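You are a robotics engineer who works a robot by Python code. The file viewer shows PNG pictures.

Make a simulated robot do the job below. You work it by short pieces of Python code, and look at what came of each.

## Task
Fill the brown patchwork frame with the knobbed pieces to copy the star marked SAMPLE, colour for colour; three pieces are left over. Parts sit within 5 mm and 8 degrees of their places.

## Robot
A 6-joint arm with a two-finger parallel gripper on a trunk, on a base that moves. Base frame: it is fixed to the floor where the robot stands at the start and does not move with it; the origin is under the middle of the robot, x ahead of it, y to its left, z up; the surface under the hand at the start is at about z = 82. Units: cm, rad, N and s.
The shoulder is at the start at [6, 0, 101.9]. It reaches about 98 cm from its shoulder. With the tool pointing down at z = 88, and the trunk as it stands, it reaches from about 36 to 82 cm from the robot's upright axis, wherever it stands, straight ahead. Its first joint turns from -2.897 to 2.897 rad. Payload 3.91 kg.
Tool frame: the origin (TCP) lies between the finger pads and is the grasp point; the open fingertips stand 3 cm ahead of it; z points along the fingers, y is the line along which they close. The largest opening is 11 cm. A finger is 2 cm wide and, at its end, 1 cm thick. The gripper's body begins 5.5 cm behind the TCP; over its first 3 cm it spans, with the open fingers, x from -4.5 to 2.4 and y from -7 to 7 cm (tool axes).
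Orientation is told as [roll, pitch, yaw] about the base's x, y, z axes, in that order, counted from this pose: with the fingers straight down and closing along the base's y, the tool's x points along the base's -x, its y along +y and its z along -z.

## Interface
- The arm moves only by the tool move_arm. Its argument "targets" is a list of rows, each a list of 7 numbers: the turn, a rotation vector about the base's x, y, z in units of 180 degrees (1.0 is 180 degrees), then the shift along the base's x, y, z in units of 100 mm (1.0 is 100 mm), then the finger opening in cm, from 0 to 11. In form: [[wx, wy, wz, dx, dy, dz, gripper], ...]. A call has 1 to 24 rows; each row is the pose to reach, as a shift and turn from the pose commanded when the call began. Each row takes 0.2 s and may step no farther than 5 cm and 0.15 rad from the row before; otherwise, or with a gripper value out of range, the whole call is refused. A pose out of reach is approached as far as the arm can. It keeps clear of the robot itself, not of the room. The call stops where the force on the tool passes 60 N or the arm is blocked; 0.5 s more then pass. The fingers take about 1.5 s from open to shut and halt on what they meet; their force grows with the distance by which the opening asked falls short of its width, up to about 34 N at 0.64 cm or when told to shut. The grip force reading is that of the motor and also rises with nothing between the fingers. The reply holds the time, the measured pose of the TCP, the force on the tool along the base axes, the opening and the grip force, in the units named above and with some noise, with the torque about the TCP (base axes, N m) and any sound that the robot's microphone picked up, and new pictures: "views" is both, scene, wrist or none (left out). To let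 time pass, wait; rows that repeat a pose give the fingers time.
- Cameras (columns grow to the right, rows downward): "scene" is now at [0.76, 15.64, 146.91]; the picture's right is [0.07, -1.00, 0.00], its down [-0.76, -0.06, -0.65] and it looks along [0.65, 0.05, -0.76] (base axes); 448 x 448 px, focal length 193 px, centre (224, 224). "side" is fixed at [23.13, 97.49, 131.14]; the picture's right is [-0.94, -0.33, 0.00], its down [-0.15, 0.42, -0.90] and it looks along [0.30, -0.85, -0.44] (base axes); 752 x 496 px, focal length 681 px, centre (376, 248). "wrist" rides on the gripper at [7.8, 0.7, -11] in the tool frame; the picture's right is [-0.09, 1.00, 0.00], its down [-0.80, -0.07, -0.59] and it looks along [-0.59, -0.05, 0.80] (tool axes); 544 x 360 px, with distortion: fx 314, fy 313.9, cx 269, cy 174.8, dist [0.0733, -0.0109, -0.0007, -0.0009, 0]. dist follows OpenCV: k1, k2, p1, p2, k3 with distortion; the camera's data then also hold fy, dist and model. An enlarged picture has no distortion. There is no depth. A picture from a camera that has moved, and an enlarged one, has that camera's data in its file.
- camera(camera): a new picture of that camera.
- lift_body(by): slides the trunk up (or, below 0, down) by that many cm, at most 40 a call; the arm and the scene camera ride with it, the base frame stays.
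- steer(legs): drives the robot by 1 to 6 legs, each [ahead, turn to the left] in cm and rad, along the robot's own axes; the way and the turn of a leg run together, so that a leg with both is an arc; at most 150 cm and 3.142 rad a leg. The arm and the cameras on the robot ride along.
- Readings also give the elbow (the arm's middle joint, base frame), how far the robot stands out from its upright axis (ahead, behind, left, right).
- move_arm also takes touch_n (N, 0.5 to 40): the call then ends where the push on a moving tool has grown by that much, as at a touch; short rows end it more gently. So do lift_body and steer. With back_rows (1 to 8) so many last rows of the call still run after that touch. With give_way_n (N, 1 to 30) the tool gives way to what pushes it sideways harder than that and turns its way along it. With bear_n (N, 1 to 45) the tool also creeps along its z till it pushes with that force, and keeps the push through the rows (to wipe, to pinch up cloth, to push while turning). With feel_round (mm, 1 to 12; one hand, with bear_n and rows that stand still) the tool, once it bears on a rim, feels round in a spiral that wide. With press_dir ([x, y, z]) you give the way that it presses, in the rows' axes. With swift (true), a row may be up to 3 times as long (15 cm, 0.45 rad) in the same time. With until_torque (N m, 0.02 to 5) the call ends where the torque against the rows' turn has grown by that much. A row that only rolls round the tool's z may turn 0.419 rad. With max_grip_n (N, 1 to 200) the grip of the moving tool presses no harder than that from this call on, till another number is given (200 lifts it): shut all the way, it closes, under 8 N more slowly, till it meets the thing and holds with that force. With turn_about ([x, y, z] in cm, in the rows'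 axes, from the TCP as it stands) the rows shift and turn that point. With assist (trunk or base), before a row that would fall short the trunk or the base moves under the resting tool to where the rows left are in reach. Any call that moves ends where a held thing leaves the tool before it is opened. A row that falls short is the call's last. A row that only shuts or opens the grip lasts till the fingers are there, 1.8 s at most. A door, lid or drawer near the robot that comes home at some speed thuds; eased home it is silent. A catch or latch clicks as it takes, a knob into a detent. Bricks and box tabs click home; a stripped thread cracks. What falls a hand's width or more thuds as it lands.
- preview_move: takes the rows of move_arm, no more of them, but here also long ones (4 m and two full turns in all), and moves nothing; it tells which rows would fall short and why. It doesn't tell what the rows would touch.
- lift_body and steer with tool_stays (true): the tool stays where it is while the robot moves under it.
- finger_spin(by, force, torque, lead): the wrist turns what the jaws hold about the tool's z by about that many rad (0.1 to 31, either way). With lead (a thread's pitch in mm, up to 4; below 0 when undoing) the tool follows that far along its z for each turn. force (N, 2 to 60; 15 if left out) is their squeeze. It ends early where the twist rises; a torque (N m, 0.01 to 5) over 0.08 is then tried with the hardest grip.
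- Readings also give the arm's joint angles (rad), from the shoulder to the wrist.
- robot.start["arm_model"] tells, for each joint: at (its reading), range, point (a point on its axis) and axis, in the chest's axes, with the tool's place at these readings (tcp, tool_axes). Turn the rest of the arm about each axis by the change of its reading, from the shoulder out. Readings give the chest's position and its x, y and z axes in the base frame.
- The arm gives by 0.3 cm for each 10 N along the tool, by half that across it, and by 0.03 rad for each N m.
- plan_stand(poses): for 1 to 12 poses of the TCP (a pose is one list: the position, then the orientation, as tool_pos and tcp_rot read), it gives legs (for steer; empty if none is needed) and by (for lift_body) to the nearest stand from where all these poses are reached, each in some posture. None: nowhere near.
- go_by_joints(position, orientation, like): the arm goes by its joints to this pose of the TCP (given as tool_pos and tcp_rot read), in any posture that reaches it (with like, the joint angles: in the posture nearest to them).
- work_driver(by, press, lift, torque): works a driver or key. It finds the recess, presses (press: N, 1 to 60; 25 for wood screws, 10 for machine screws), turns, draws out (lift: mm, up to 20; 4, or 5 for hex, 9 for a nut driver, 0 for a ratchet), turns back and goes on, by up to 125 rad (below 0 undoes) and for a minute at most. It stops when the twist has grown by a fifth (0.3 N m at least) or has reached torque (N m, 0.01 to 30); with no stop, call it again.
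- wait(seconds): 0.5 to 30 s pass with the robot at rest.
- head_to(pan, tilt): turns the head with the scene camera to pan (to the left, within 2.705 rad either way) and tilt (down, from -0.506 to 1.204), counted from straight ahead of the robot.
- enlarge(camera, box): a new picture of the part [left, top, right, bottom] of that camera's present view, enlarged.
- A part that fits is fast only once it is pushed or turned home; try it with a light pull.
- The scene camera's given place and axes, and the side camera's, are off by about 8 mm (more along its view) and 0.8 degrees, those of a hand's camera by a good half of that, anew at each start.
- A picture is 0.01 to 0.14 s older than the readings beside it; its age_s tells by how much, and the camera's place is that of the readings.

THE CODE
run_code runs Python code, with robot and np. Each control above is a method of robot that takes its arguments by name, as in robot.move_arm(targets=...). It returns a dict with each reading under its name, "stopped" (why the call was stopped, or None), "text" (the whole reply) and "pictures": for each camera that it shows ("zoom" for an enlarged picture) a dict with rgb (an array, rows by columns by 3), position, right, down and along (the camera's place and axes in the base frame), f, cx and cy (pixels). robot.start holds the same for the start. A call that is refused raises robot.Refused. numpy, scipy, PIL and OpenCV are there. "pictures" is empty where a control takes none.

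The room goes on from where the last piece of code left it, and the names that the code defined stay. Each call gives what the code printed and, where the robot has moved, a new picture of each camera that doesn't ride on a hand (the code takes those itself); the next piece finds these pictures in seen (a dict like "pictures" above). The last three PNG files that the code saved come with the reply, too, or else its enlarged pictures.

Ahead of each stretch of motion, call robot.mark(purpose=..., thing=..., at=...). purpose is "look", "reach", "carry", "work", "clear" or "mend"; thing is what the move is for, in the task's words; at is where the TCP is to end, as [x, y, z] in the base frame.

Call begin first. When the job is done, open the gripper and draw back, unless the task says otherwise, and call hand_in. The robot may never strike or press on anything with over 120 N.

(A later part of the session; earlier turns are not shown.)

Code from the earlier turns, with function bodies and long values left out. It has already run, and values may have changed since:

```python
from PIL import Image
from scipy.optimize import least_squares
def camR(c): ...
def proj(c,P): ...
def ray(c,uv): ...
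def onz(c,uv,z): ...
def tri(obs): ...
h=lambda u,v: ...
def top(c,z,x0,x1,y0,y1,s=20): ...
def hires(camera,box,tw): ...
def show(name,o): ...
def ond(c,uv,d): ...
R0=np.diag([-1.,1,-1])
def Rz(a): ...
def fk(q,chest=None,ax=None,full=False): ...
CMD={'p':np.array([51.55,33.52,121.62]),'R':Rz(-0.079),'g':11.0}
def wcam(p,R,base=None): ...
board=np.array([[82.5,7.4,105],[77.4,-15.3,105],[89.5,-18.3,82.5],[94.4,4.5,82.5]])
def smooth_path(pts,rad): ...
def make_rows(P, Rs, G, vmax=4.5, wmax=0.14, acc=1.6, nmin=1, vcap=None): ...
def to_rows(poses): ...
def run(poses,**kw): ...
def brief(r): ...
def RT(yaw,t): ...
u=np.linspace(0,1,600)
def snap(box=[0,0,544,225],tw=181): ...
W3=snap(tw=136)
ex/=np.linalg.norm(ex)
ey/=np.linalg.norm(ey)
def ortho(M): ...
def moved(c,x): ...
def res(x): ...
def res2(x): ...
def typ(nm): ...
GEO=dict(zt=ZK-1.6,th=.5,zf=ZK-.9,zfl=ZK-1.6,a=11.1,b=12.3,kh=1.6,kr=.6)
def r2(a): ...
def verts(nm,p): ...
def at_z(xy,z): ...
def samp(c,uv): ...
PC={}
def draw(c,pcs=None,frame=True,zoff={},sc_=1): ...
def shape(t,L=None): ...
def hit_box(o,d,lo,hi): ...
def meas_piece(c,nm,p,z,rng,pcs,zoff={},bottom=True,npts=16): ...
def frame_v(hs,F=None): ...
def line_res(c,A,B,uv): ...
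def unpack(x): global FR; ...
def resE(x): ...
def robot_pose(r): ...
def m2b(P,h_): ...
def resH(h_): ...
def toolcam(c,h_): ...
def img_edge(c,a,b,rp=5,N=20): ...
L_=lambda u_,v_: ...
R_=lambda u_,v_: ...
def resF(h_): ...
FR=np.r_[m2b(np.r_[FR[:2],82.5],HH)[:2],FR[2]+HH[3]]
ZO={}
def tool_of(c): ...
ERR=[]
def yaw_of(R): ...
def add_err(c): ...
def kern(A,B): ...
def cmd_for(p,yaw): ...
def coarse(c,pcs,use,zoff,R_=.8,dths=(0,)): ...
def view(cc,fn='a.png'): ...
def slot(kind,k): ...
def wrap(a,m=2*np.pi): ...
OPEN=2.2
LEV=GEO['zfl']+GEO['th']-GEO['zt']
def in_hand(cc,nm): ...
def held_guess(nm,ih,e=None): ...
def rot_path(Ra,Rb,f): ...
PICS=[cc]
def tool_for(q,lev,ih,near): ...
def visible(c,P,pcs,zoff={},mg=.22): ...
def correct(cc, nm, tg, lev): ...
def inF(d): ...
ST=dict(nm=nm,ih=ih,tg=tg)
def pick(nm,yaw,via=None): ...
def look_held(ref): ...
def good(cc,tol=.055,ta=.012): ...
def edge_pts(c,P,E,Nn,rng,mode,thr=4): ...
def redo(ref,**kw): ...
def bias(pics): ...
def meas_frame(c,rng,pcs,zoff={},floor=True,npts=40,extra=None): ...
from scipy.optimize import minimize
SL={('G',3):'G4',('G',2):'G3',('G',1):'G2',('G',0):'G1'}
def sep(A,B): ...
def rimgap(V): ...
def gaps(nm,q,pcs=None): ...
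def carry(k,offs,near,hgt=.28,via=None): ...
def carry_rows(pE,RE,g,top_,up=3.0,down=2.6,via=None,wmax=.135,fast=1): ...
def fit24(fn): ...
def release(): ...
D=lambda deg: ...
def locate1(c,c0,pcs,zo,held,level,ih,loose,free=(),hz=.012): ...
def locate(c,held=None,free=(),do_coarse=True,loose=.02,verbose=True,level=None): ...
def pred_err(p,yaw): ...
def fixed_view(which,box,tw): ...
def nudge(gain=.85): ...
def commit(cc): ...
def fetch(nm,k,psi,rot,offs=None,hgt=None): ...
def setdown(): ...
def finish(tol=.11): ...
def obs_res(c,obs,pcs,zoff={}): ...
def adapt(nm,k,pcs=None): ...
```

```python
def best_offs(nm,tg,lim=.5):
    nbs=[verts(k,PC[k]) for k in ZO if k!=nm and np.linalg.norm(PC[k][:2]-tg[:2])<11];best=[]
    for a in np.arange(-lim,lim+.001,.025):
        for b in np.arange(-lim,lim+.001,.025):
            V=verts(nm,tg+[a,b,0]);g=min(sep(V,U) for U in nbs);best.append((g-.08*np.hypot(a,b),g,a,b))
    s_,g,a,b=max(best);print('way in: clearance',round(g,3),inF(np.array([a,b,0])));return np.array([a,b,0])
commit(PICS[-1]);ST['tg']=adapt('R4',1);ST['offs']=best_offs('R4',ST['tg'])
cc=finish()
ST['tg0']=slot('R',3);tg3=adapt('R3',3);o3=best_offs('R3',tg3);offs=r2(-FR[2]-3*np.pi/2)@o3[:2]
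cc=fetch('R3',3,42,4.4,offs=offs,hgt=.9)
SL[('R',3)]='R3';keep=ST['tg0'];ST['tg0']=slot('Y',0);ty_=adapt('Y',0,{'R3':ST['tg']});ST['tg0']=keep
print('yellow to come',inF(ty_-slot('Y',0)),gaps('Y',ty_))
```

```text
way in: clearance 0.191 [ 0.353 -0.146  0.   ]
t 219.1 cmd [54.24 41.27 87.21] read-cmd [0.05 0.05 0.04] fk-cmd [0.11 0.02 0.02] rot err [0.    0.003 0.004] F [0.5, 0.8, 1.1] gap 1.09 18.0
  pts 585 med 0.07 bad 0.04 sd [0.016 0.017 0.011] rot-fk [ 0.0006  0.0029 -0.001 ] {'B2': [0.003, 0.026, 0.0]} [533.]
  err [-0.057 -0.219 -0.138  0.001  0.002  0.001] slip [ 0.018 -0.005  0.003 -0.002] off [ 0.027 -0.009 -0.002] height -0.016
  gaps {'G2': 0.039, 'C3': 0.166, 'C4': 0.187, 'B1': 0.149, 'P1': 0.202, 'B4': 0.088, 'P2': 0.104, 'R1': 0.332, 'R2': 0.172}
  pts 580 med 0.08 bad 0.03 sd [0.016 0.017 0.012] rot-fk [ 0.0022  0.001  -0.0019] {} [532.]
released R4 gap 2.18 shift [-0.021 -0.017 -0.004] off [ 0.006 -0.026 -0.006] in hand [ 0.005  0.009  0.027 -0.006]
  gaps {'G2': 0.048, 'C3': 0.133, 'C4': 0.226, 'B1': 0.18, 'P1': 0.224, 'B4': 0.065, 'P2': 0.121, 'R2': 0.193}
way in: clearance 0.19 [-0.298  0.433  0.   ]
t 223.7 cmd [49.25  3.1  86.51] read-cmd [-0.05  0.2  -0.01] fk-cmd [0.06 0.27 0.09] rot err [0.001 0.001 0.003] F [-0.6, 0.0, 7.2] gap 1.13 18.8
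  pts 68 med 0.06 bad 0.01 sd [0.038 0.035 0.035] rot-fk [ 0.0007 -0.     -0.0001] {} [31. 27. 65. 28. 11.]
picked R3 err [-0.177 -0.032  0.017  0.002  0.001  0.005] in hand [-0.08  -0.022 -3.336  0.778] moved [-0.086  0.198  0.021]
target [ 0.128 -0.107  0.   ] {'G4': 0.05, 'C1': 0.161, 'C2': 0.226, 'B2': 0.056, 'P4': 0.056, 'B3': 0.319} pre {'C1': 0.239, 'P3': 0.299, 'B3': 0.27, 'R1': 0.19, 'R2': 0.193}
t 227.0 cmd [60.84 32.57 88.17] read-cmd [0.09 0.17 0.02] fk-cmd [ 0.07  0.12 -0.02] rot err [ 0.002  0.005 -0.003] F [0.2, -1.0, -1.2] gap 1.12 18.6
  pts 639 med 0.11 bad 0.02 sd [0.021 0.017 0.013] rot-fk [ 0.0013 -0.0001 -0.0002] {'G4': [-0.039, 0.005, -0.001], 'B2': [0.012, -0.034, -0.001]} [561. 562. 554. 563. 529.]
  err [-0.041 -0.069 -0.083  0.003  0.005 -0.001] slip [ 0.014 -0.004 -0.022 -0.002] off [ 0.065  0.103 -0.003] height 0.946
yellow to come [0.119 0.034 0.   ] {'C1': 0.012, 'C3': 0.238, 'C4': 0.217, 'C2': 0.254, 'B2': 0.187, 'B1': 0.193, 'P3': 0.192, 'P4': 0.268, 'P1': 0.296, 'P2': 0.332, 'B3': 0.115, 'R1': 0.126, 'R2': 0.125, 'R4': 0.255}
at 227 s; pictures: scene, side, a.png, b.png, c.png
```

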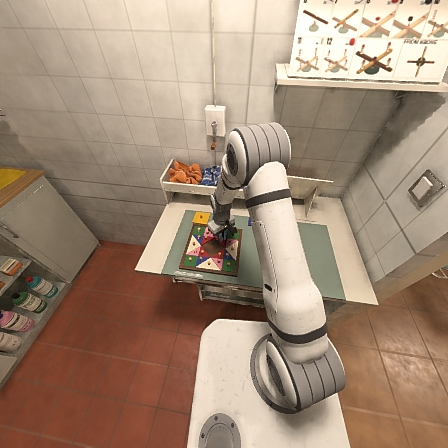

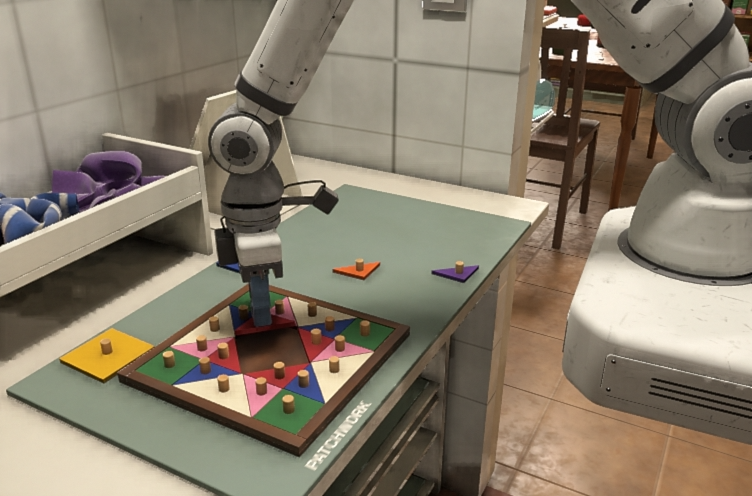

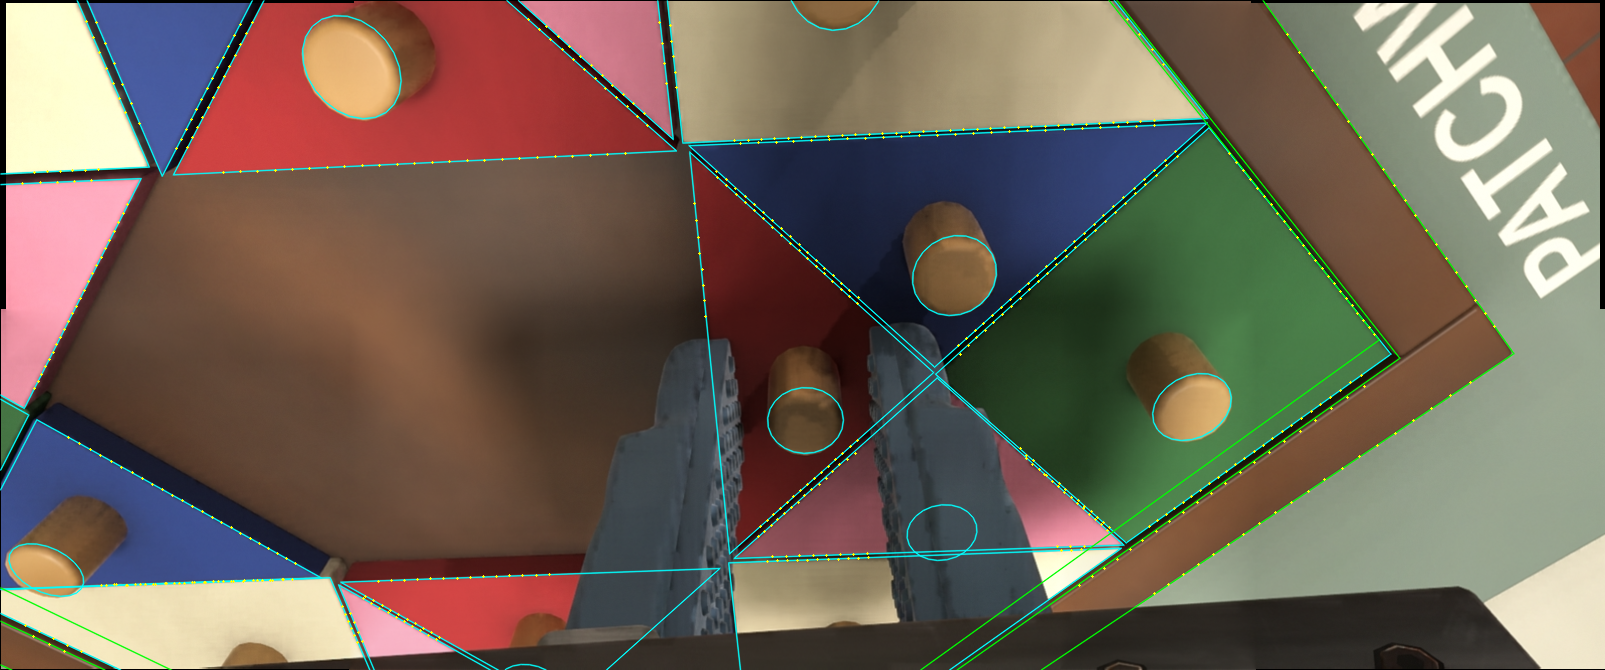

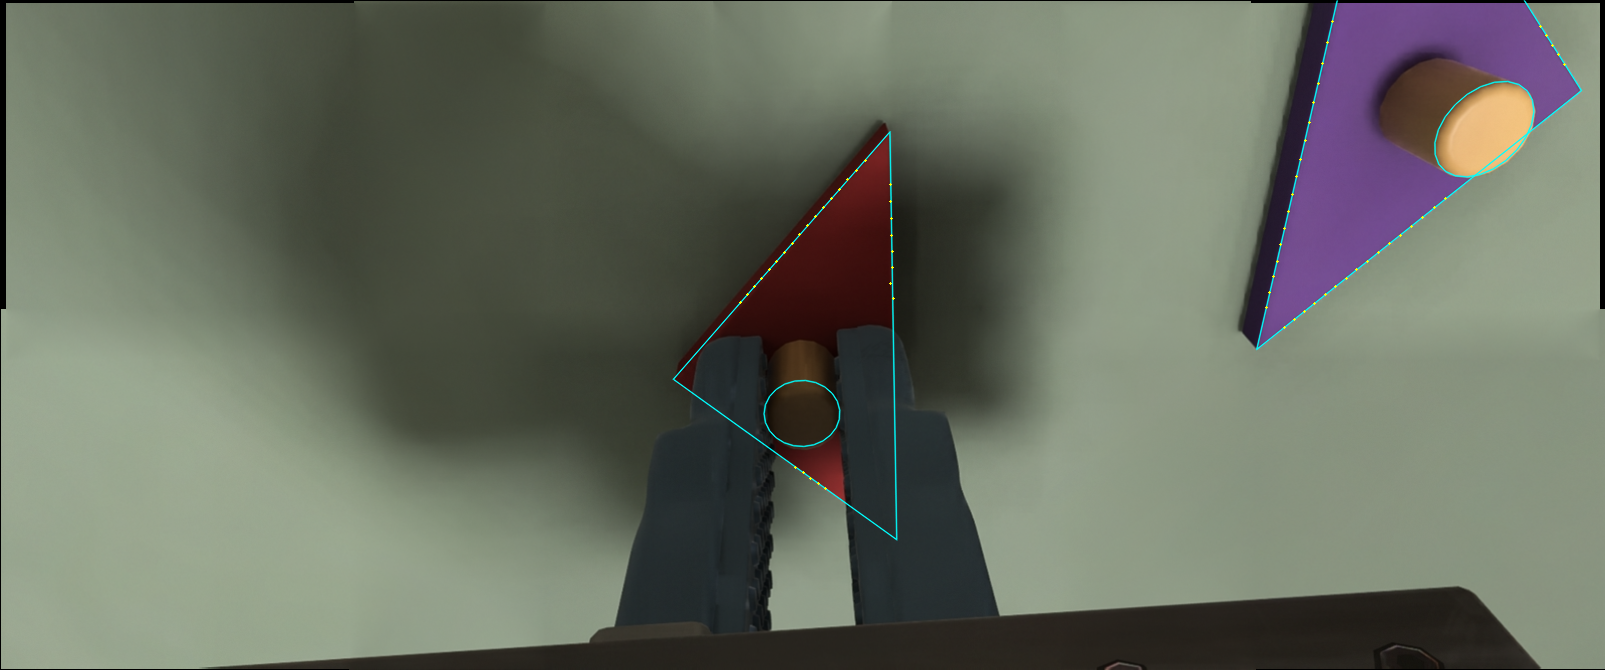

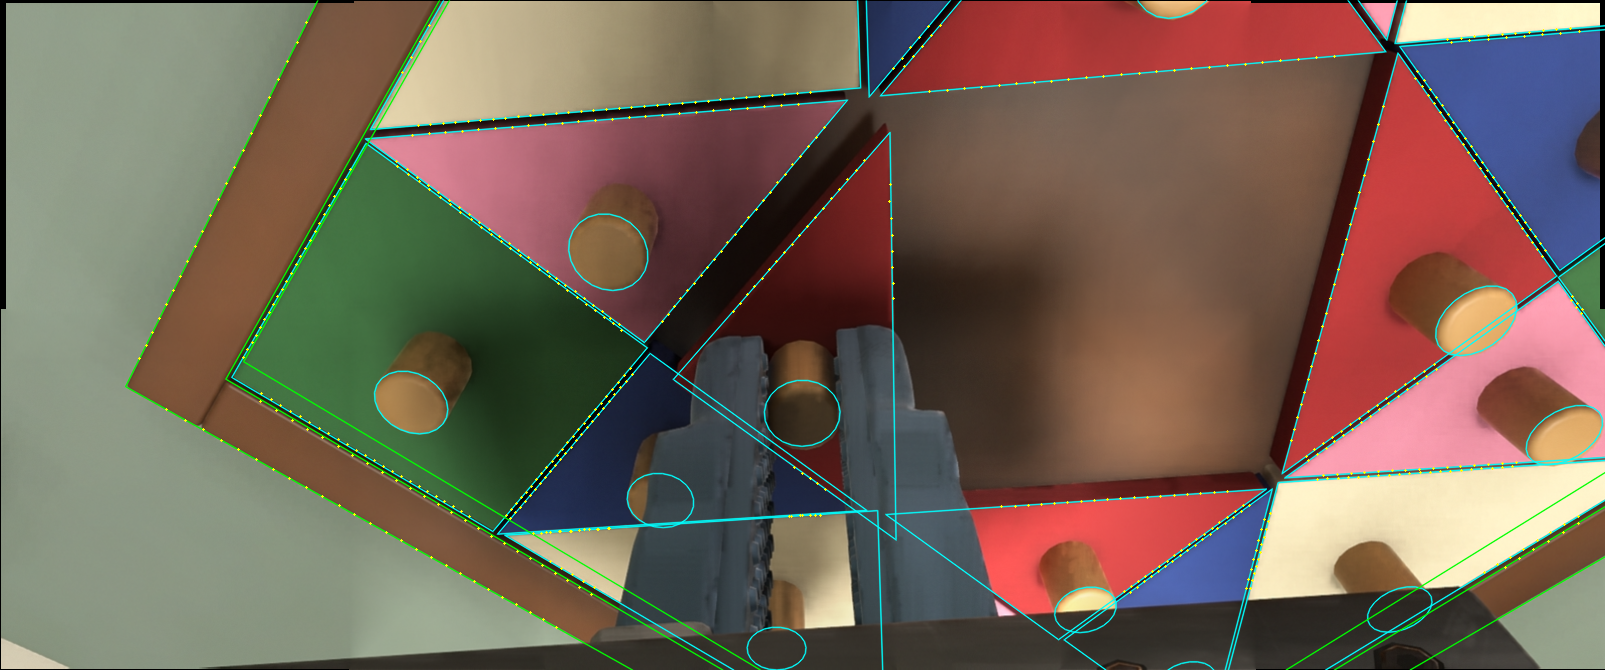

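```python
commit(PICS[-1]);ST['tg']=adapt('R3',3);ST['offs']=best_offs('R3',ST['tg'])
cc=finish()
_ad=adapt
def adapt(nm,k,pcs=None):
    if nm!='Y': return _ad(nm,k,pcs)
    pcs={**PC,**(pcs or {})};t0=ST['tg0']
    nbs=[(verts(j,pcs[j]),0 if j[0]=='R' else .02) for j in ZO if j[0] not in 'YG']
    def f(d):
        V=verts(nm,t0+np.r_[d,0]);return np.log(sum(np.exp(-(sep(V,U)+b)/.02) for U,b in nbs))
    d=minimize(f,np.array([.03,.03]),method='Nelder-Mead',options=dict(xatol=1e-3,fatol=1e-3,initial_simplex=[[0,0],[.1,0],[0,.1]])).x
    return t0+np.r_[d,0]
cc=fetch('Y',0,0,47,offs=[0,0],hgt=.85)
```

```text
way in: clearance 0.181 [-0.212  0.371  0.   ]
t 228.5 cmd [61.   32.05 87.25] read-cmd [-0.    0.04 -0.07] fk-cmd [ 0.03  0.04 -0.07] rot err [ 0.002  0.005 -0.005] F [0.3, -0.6, -0.8] gap 1.12 17.8
  pts 559 med 0.09 bad 0.02 sd [0.018 0.018 0.012] rot-fk [ 0.0005  0.0002 -0.0005] {'P4': [-0.021, -0.021, 0.009]} [507.]
  err [-0.1   -0.182 -0.164  0.002  0.005 -0.004] slip [0.046 0.017 0.003 0.006] off [-0.002 -0.042  0.005] height -0.025
  gaps {'G4': 0.01, 'C1': 0.229, 'C2': 0.169, 'B2': 0.091, 'P3': 0.343, 'P4': 0.051}
  pts 550 med 0.08 bad 0.02 sd [0.018 0.018 0.013] rot-fk [ 0.0009  0.0015 -0.0003] {} [503.]
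released R3 gap 2.17 shift [0.001 0.007 0.007] off [-0.001 -0.035  0.012] in hand [0.027 0.026 0.052 0.013]
  gaps {'G4': 0.001, 'C1': 0.231, 'C2': 0.165, 'B2': 0.076, 'P3': 0.313, 'P4': 0.037}
t 233.4 cmd [76.26 43.13 86.58] read-cmd [ 0.    0.19 -0.02] fk-cmd [ 0.1   0.18 -0.02] rot err [-0.     0.003 -0.003] F [-0.5, 0.1, 2.5] gap 1.06 18.4
  pts 139 med 0.09 bad 0.0 sd [0.026 0.085 0.02 ] rot-fk [ 0.0002 -0.     -0.0014] {} [129. 128. 128. 129. 129.]
picked Y err [-0.098 -0.083 -0.09  -0.     0.003 -0.002] in hand [ 0.014 -0.005 -3.297 -0.054] moved [ 0.021 -0.016 -0.018]
target [0.045 0.114 0.   ] {'C1': 0.116, 'C3': 0.24, 'C4': 0.128, 'C2': 0.256, 'B2': 0.331, 'B1': 0.129, 'P3': 0.188, 'P1': 0.304, 'B4': 0.275, 'P2': 0.228, 'B3': 0.118, 'R1': 0.116, 'R2': 0.118, 'R4': 0.151, 'R3': 0.324} pre {'C1': 0.116, 'C3': 0.24, 'C4': 0.128, 'C2': 0.256, 'B2': 0.331, 'B1': 0.129, 'P3': 0.188, 'P1': 0.304, 'B4': 0.275, 'P2': 0.228, 'B3': 0.118, 'R1': 0.116, 'R2': 0.118, 'R4': 0.151, 'R3': 0.324}
t 236.7 cmd [57.68 36.79 88.07] read-cmd [-0.06 -0.05 -0.09] fk-cmd [ 0.02 -0.01 -0.14] rot err [0.003 0.004 0.001] F [-0.3, 0.6, -0.8] gap 1.06 18.1
  pts 778 med 0.13 bad 0.01 sd [0.015 0.016 0.012] rot-fk [ 0.0014  0.0007 -0.0005] {'R3': [-0.02, -0.046, -0.004]} [686. 674. 685. 686. 686.]
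  err [-0.103 -0.212 -0.266  0.003  0.003  0.002] slip [-0.004  0.002  0.012 -0.002] off [ 0.001 -0.044  0.   ] height 0.741
at 237 s; pictures: scene, side, a.png, b.png, c.png
```

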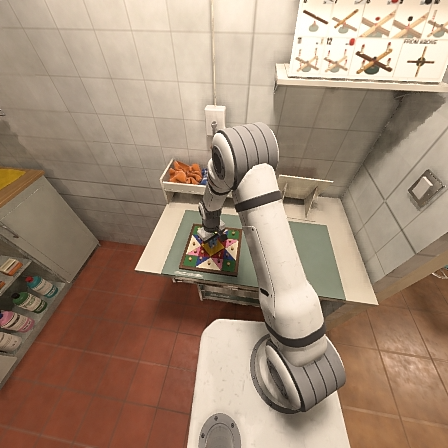

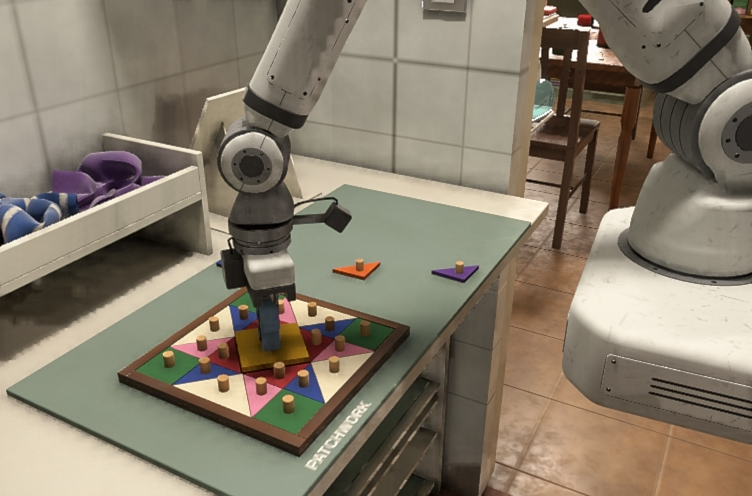

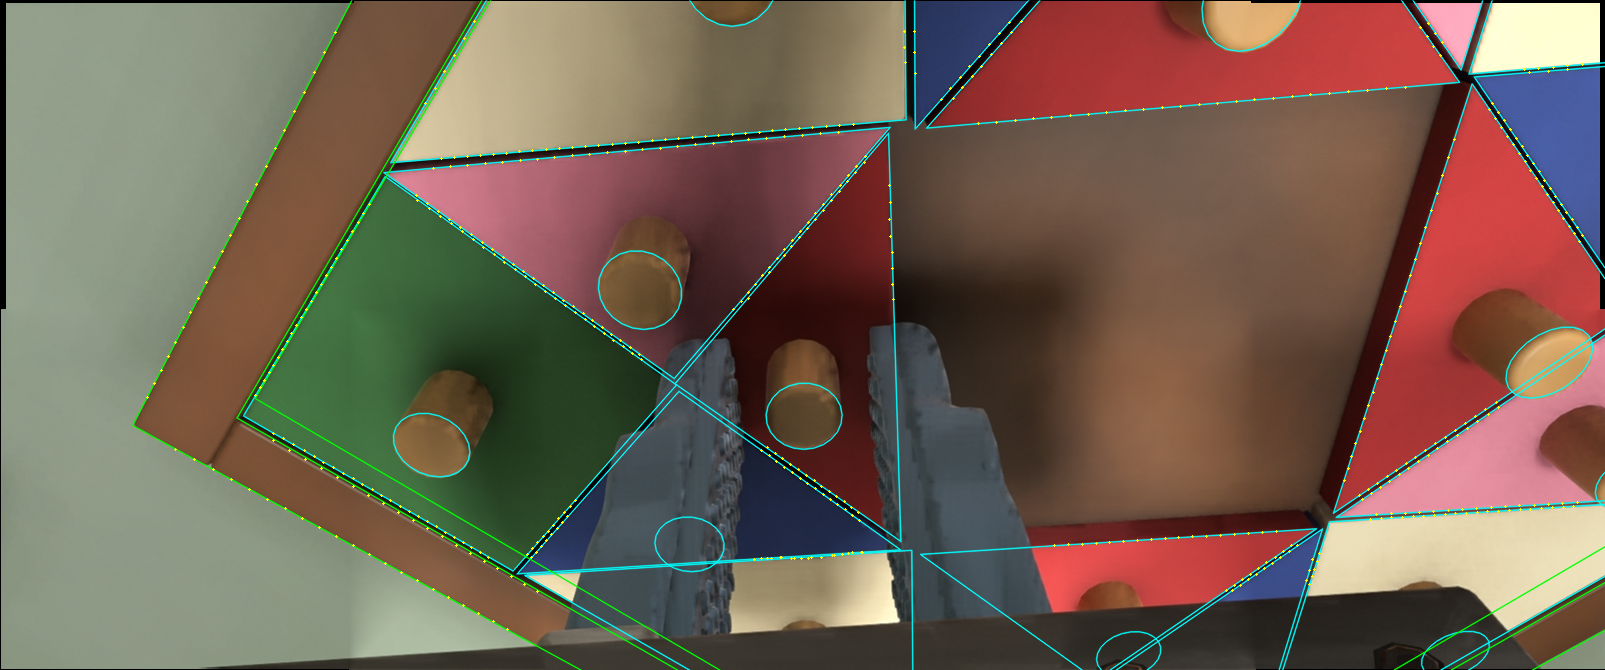

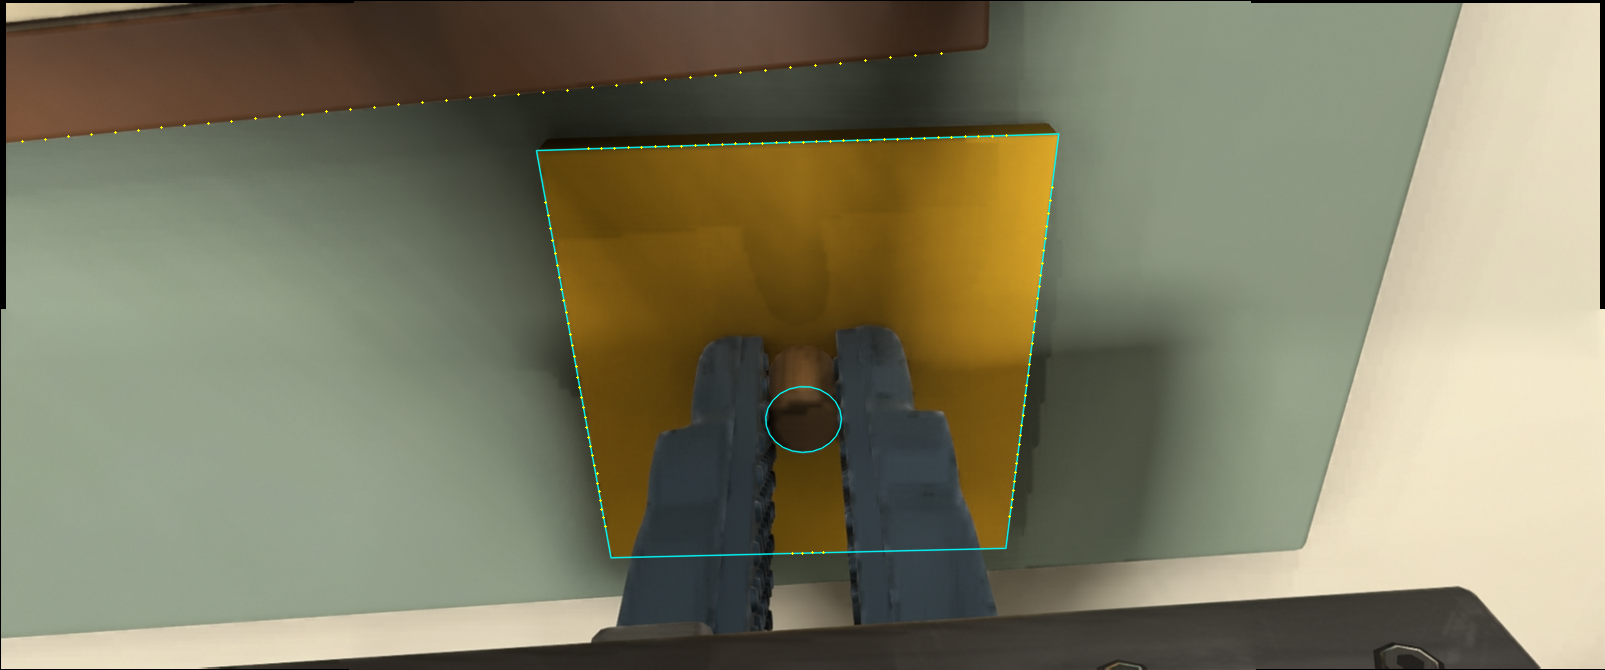

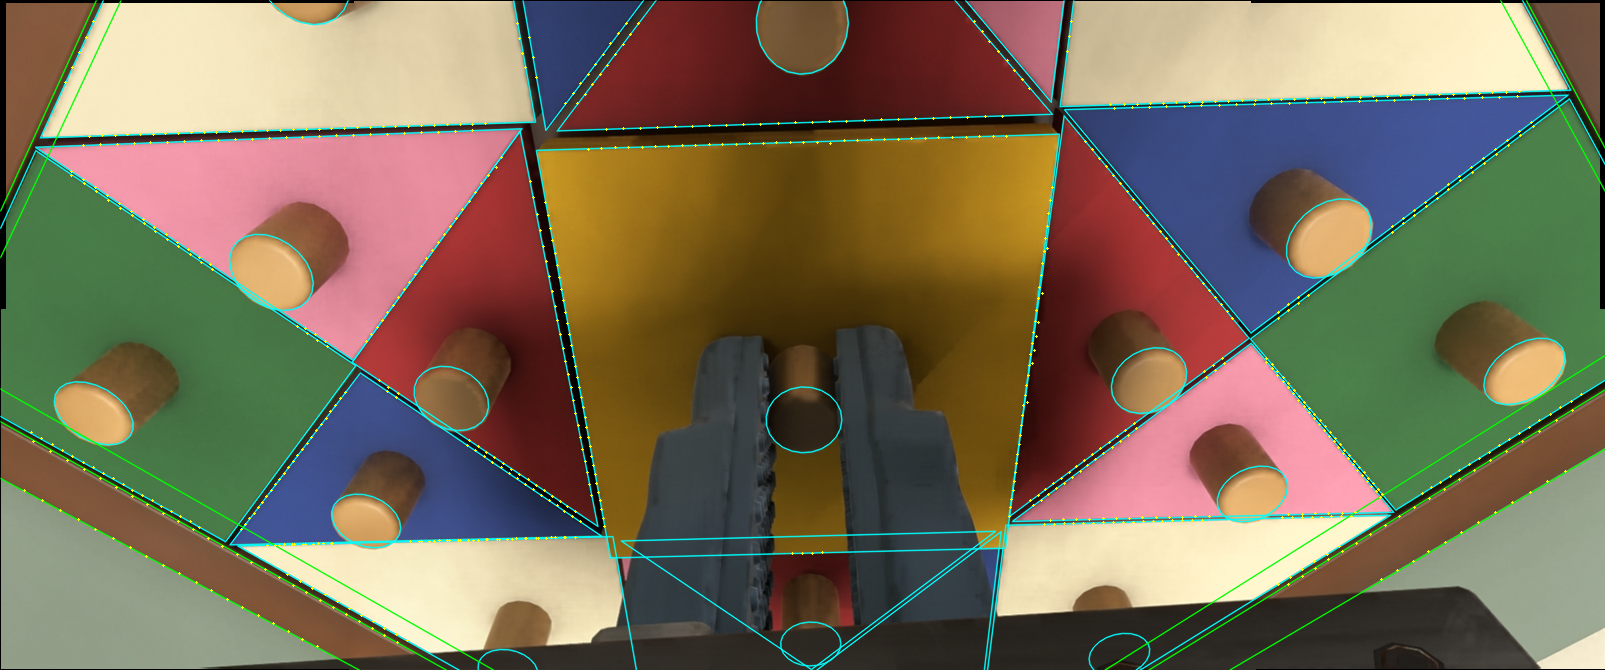

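```python
cc=PICS[-1];commit(cc);ST['tg']=adapt('Y',0);print(gaps('Y',ST['tg']),gaps('Y',cc['pcs']['Y']))
last=ERR.pop();prior=pred_err(last[0][:3],last[0][3])[0];ERR.append(last)
pE,RE=correct(cc,'Y',ST['tg'],LEV+.01);pE=pE+.4*(last[1]-prior)[:3];print(pE-CMD['p'])
z=lambda v:np.array([0,0,v])
r=run([(pE+z(.7),RE,0),(pE+z(.5),RE,0),(pE+z(.3),RE,0),(pE+z(.12),RE,0),(pE,RE,0)],touch_n=5);brief(r)
cc=look_held(ST['tg']);print('  gaps',gaps('Y',cc['pcs']['Y'],cc['pcs']));view(cc,'a.png')
```

```text
{'C1': 0.105, 'C3': 0.24, 'C4': 0.111, 'C2': 0.254, 'B2': 0.329, 'B1': 0.128, 'P3': 0.187, 'P1': 0.306, 'B4': 0.27, 'P2': 0.23, 'B3': 0.128, 'R1': 0.114, 'R2': 0.115, 'R4': 0.152} {'C1': 0.071, 'C3': 0.208, 'C4': 0.145, 'C2': 0.223, 'B2': 0.295, 'B1': 0.16, 'P3': 0.217, 'P1': 0.273, 'B4': 0.273, 'P2': 0.264, 'B3': 0.098, 'R1': 0.147, 'R2': 0.085, 'R4': 0.186, 'R3': 0.336}
[ 0.00527996  0.02667668 -0.77960129]
t 238.1 cmd [57.68 36.82 87.29] read-cmd [ 0.03  0.07 -0.01] fk-cmd [ 0.    0.07 -0.06] rot err [0.005 0.003 0.001] F [0.0, 0.7, -0.8] gap 1.06 17.9
  pts 755 med 0.11 bad 0.01 sd [0.015 0.015 0.011] rot-fk [ 0.0013  0.0012 -0.0004] {} [682.]
  err [-0.13  -0.121 -0.19   0.003  0.002  0.002] slip [-0.006  0.004  0.011 -0.002] off [-0.04   0.066  0.   ] height 0.037
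  gaps {'C1': 0.179, 'C3': 0.261, 'C4': 0.032, 'C2': 0.274, 'B1': 0.11, 'P3': 0.184, 'P1': 0.324, 'B4': 0.231, 'P2': 0.154, 'B3': 0.18, 'R1': 0.096, 'R2': 0.134, 'R4': 0.078}
at 238 s; pictures: scene, side, a.png
```

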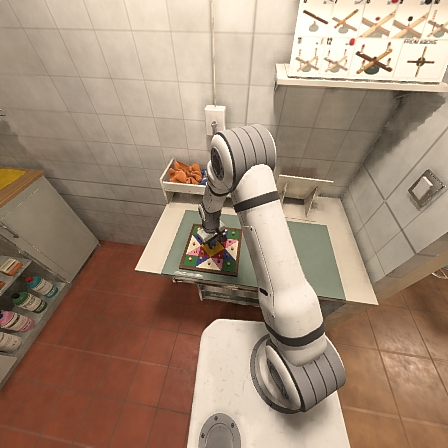

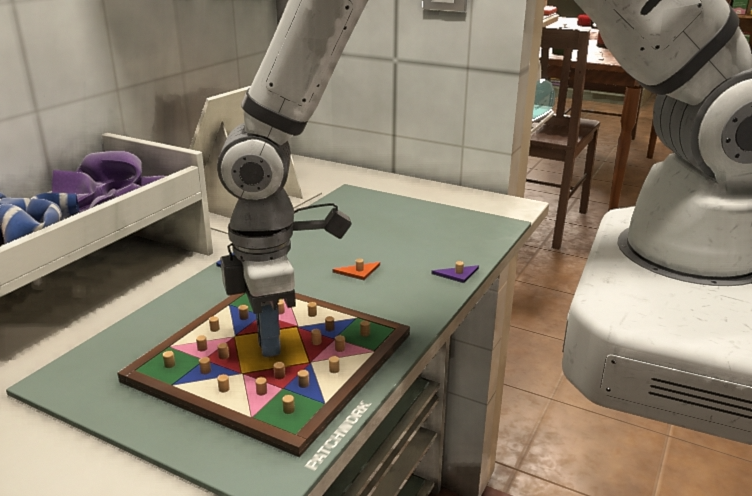

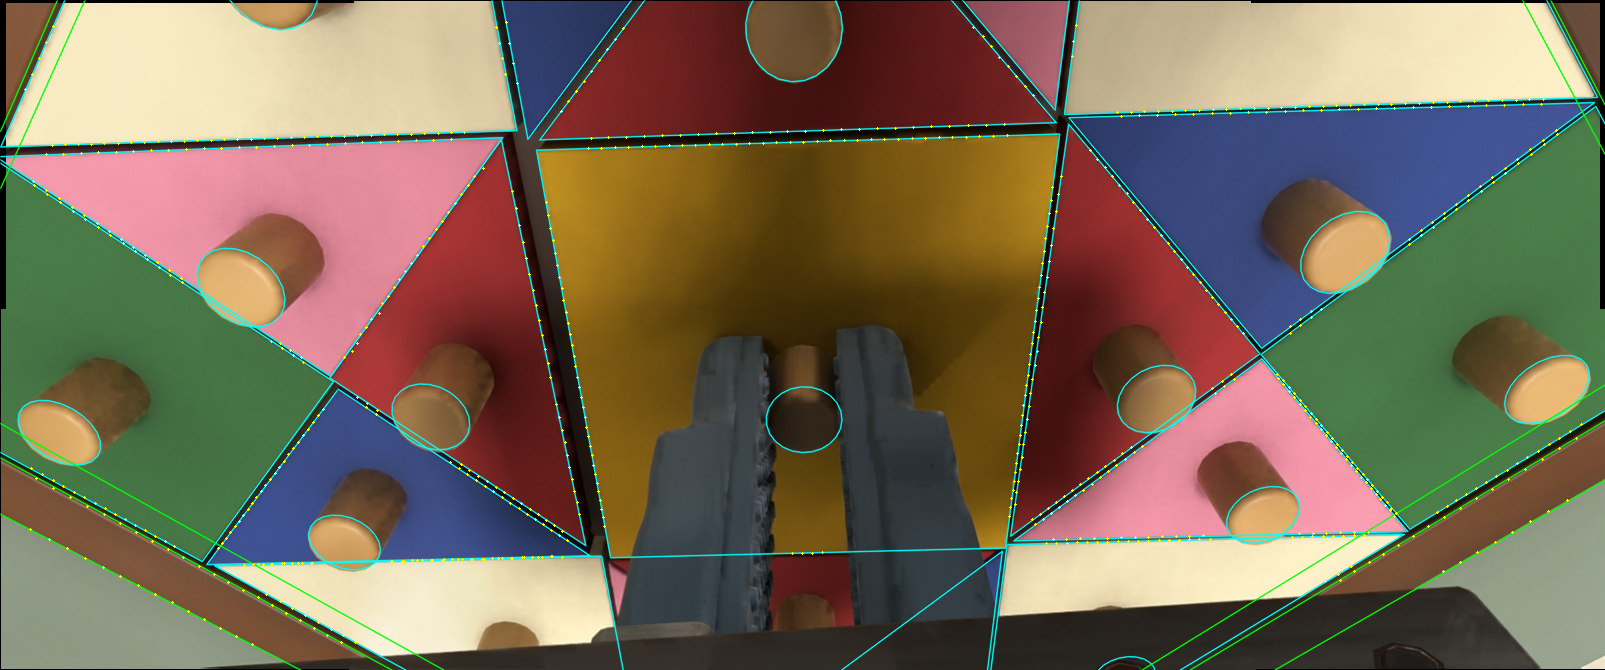

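```python
commit(cc);cc=release()
pE=np.array([48.5,29.5,113.])
robot.mark(purpose='clear',thing='patchwork frame',at=pE.tolist())
a=CMD['p'];P,ss=smooth_path([a,a+[0,0,7],pE],[(4,7)])
G=OPEN+(11-OPEN)*np.clip((ss-3.5)/(ss[-1]-5),0,1)
r=run(make_rows(P,rot_path(CMD['R'],CMD['R'],u),G,vmax=3.5,acc=1.));brief(r)
c=snap(tw=136)
e=pred_err(CMD['p'],yaw_of(CMD['R']))[0];c0=wcam(CMD['p']+e[:3],ortho(fk(r['joint angles'])[1])@R0,c)
pcs={k:PC[k].copy() for k in ZO}
outs=[locate1(c,moved(c0,np.r_[d,0,0,0,0]),pcs,ZO,None,None,None,.04) for d in [(0,0),(.15,.15),(-.15,.15),(.15,-.15),(-.15,-.15)]]
cc=max(outs,key=lambda o:o['score']);print(*cc['msg'],[round(o['score']) for o in outs])
def nominal(kind,k,U=5.5):
    i_=.2929*U
    b={'G':(1.5*U,1.5*U,0),'C':(2*U-i_*2**.5,0,-np.pi/4),'P':(U+i_,U-i_,-np.pi/2),'B':(U+i_,-U+i_,0),'R':(U-i_,U-i_,np.pi),'Y':(0,0,np.pi/4)}[kind]
    A=FR[2]+k*np.pi/2;return np.r_[r2(A)@np.array(b[:2])+FR[:2],b[2]+A]
for (kd,k),nm in sorted(SL.items()):
    d=cc['pcs'][nm]-nominal(kd,k);print(kd,k,nm,'mm',round(10*np.hypot(*d[:2]),1),'deg',round(np.degrees(wrap(d[2],np.pi/2 if kd in 'GY' else 2*np.pi)),1))
g=np.arange(14,-14,-1/30);X,Y=np.meshgrid(g,g,indexing='ij')
im=samp(cc,proj(cc,at_z(np.stack([X,Y],-1)@r2(FR[2]).T+FR[:2],GEO['zt']+LEV))).astype(np.uint8)
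U_,V_=np.meshgrid(np.arange(840)/30-4,np.arange(840)/30+1)
sm=samp(W3,proj(W3,board[1]+U_[...,None]*ex+V_[...,None]*ey)).astype(np.uint8)
Image.fromarray(np.hstack([im[:840,:840],sm])).save('a.png')
cD=fixed_view('D0',[110,270,420,460],160);Image.fromarray(cD['rgb']).save('b.png');Image.fromarray(draw(cD,cc['pcs'],frame=False,zoff=ZO)).save('c.png')
```

```text
pts 741 med 0.11 bad 0.0 sd [0.015 0.015 0.012] rot-fk [ 0.0008  0.0025 -0.0004] {} [671.]
released Y gap 2.15 shift [ 0.014 -0.004 -0.   ] off [-0.025  0.062 -0.   ] in hand [-0.018  0.007  0.001 -0.003]
  gaps {'C1': 0.166, 'C3': 0.274, 'C4': 0.046, 'C2': 0.283, 'B1': 0.101, 'P3': 0.17, 'P1': 0.333, 'B4': 0.246, 'P2': 0.17, 'B3': 0.174, 'R1': 0.094, 'R2': 0.143, 'R4': 0.092}
t 241.8 cmd [ 48.5  29.5 113. ] read-cmd [0.04 0.09 0.  ] fk-cmd [0.12 0.15 0.02] rot err [-0.005  0.002  0.001] F [-0.1, 0.6, -0.2] gap 10.81 0.0
  pts 1554 med 0.1 bad 0.01 sd [0.046 0.051 0.037] rot-fk [ 0.0024  0.0012 -0.0006] {'G4': [-0.013, -0.014, -0.008], 'G3': [-0.011, 0.023, -0.001], 'G2': [0.034, -0.0, 0.001], 'G1': [0.004, 0.03, -0.0], 'C1': [-0.003, -0.025, -0.001], 'P4': [-0.013, -0.021, -0.001], 'R2': [-0.013, -0.021, -0.001]} [1396, 1394, 1395, 1396, 1337]
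B 0 B2 mm 1.5 deg 0.0
B 1 B1 mm 1.3 deg 0.2
B 2 B4 mm 1.1 deg -0.1
B 3 B3 mm 1.1 deg 0.1
C 0 C1 mm 0.2 deg -0.0
C 1 C4 mm 0.7 deg 0.0
C 2 C3 mm 0.9 deg 0.0
C 3 C2 mm 0.8 deg 0.0
G 0 G1 mm 1.1 deg 0.0
G 1 G2 mm 0.2 deg 0.2
G 2 G3 mm 0.9 deg -0.4
G 3 G4 mm 1.0 deg -0.1
P 0 P3 mm 1.6 deg -0.3
P 1 P2 mm 1.5 deg -0.1
P 2 P1 mm 0.7 deg -0.1
P 3 P4 mm 2.0 deg 0.3
R 0 R1 mm 1.5 deg -0.0
R 1 R4 mm 1.5 deg -0.3
R 2 R2 mm 1.2 deg 0.1
R 3 R3 mm 2.8 deg 0.3
Y 0 Y mm 1.6 deg -0.1
at 242 s; pictures: scene, side, a.png, b.png, c.png
```

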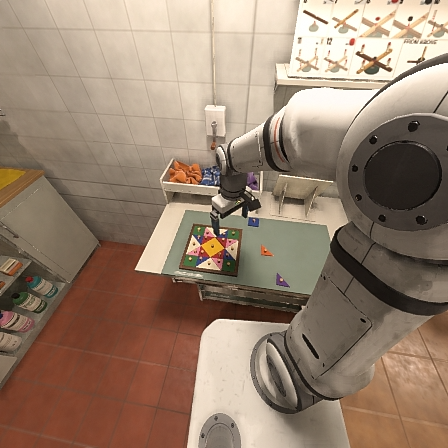

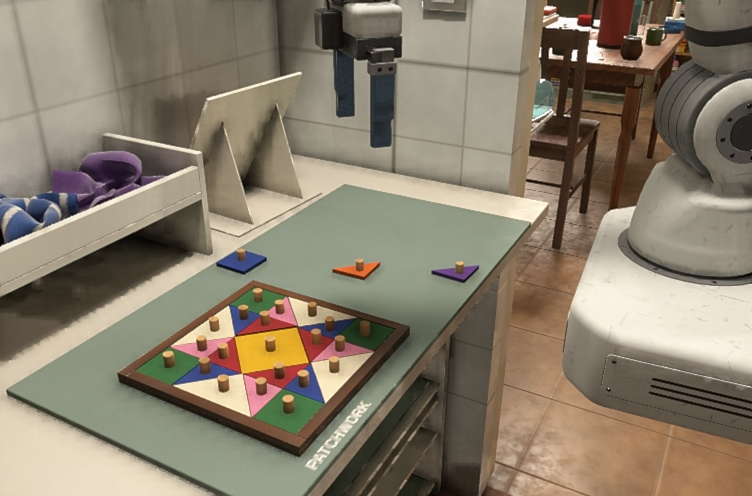

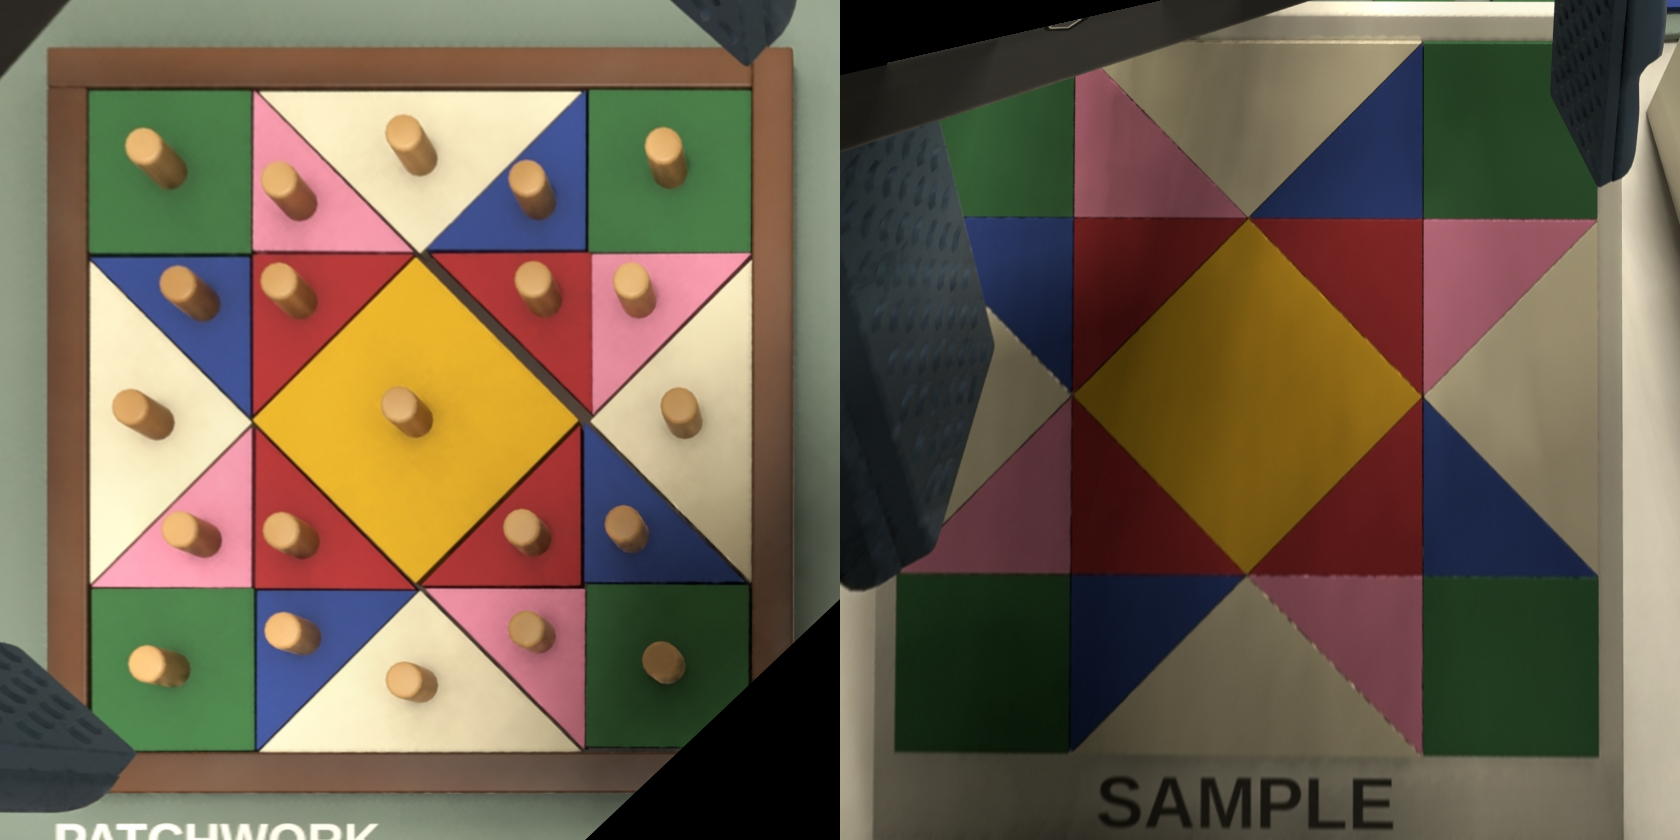

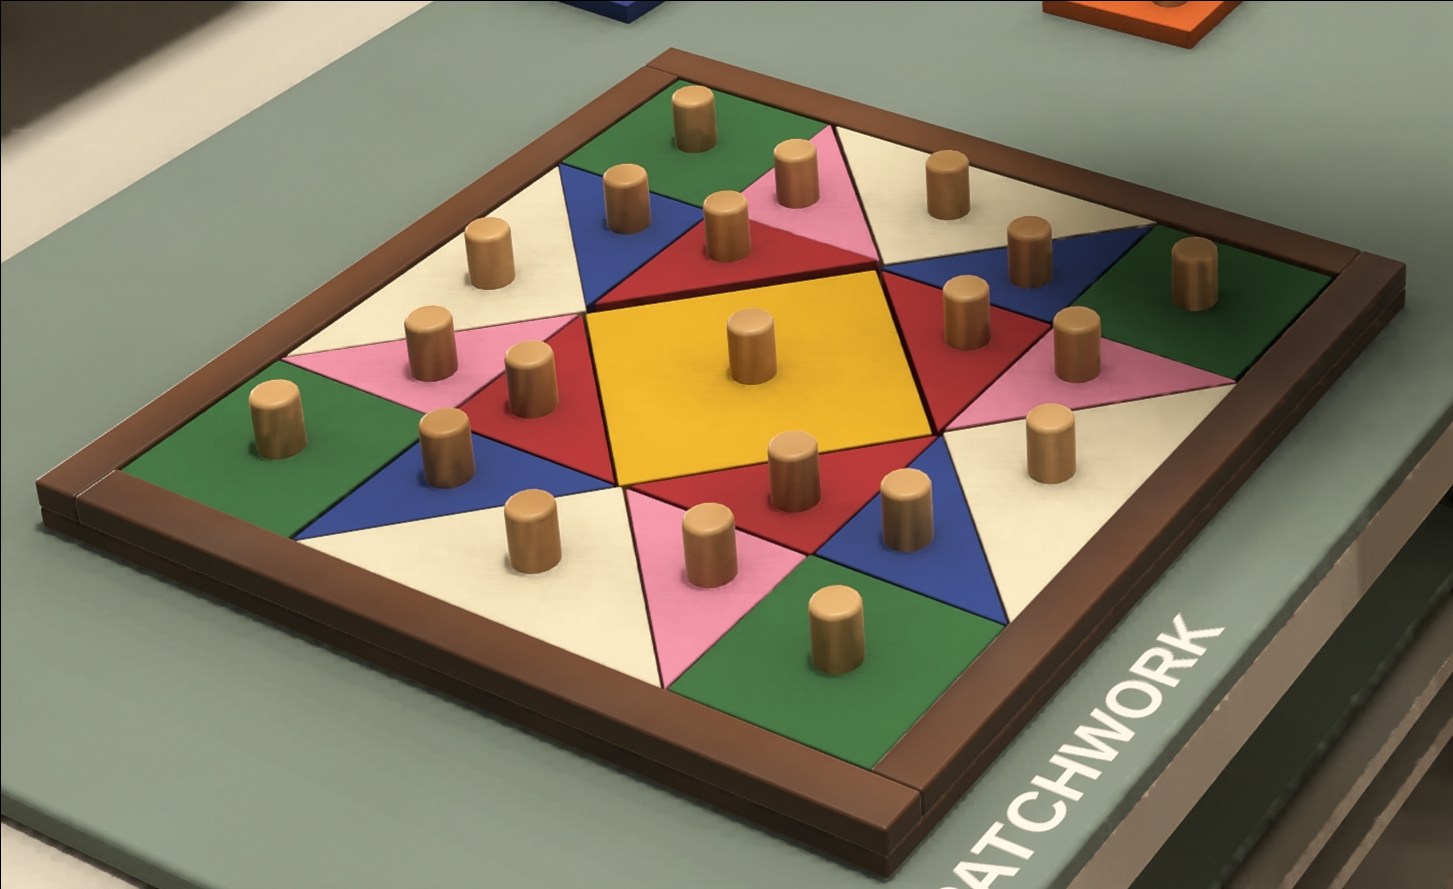

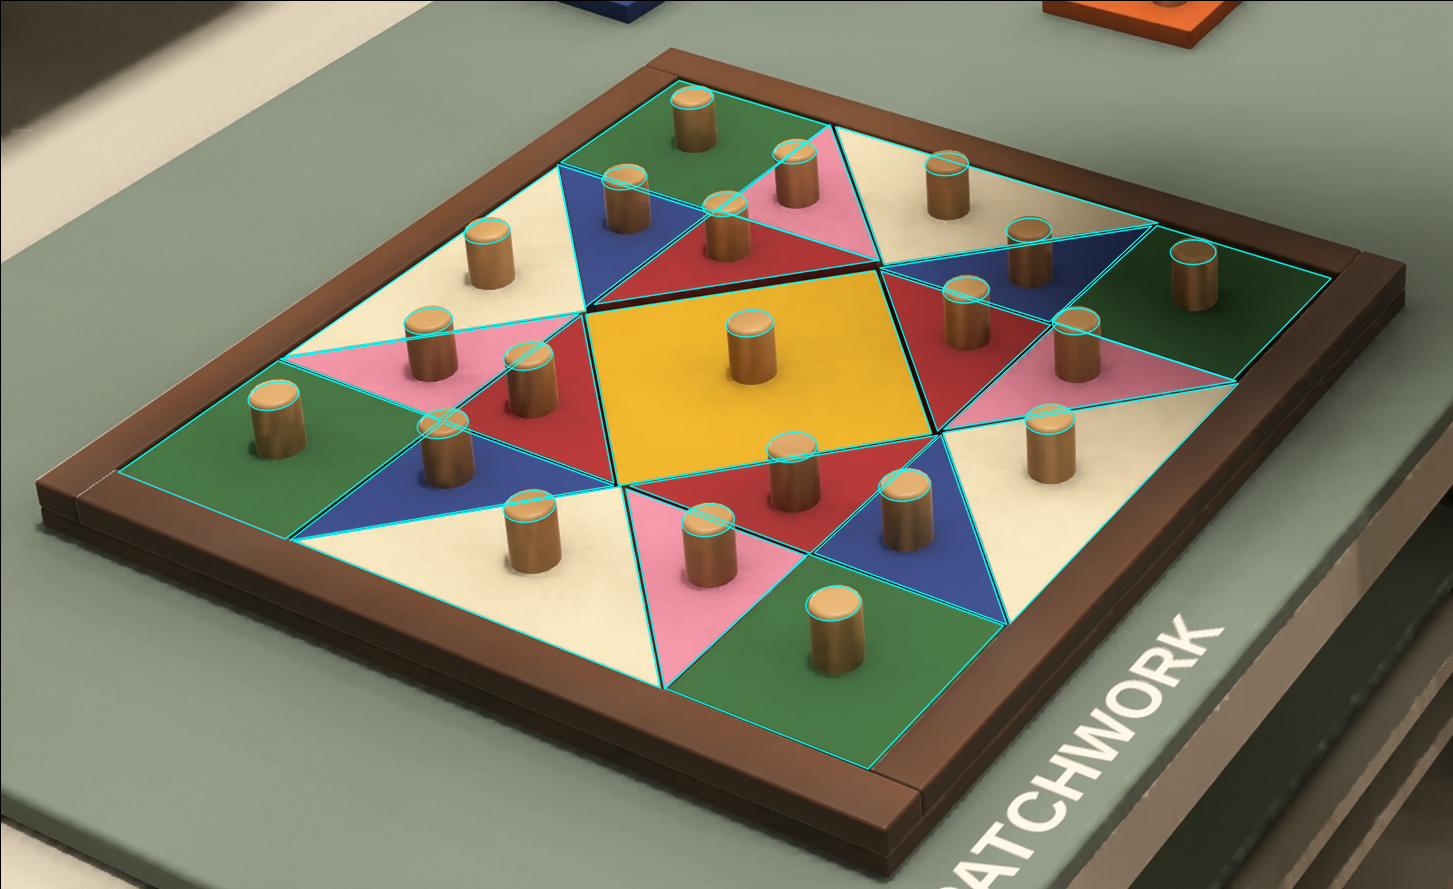

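Request:
hand_in()

```text
Handed in.
```

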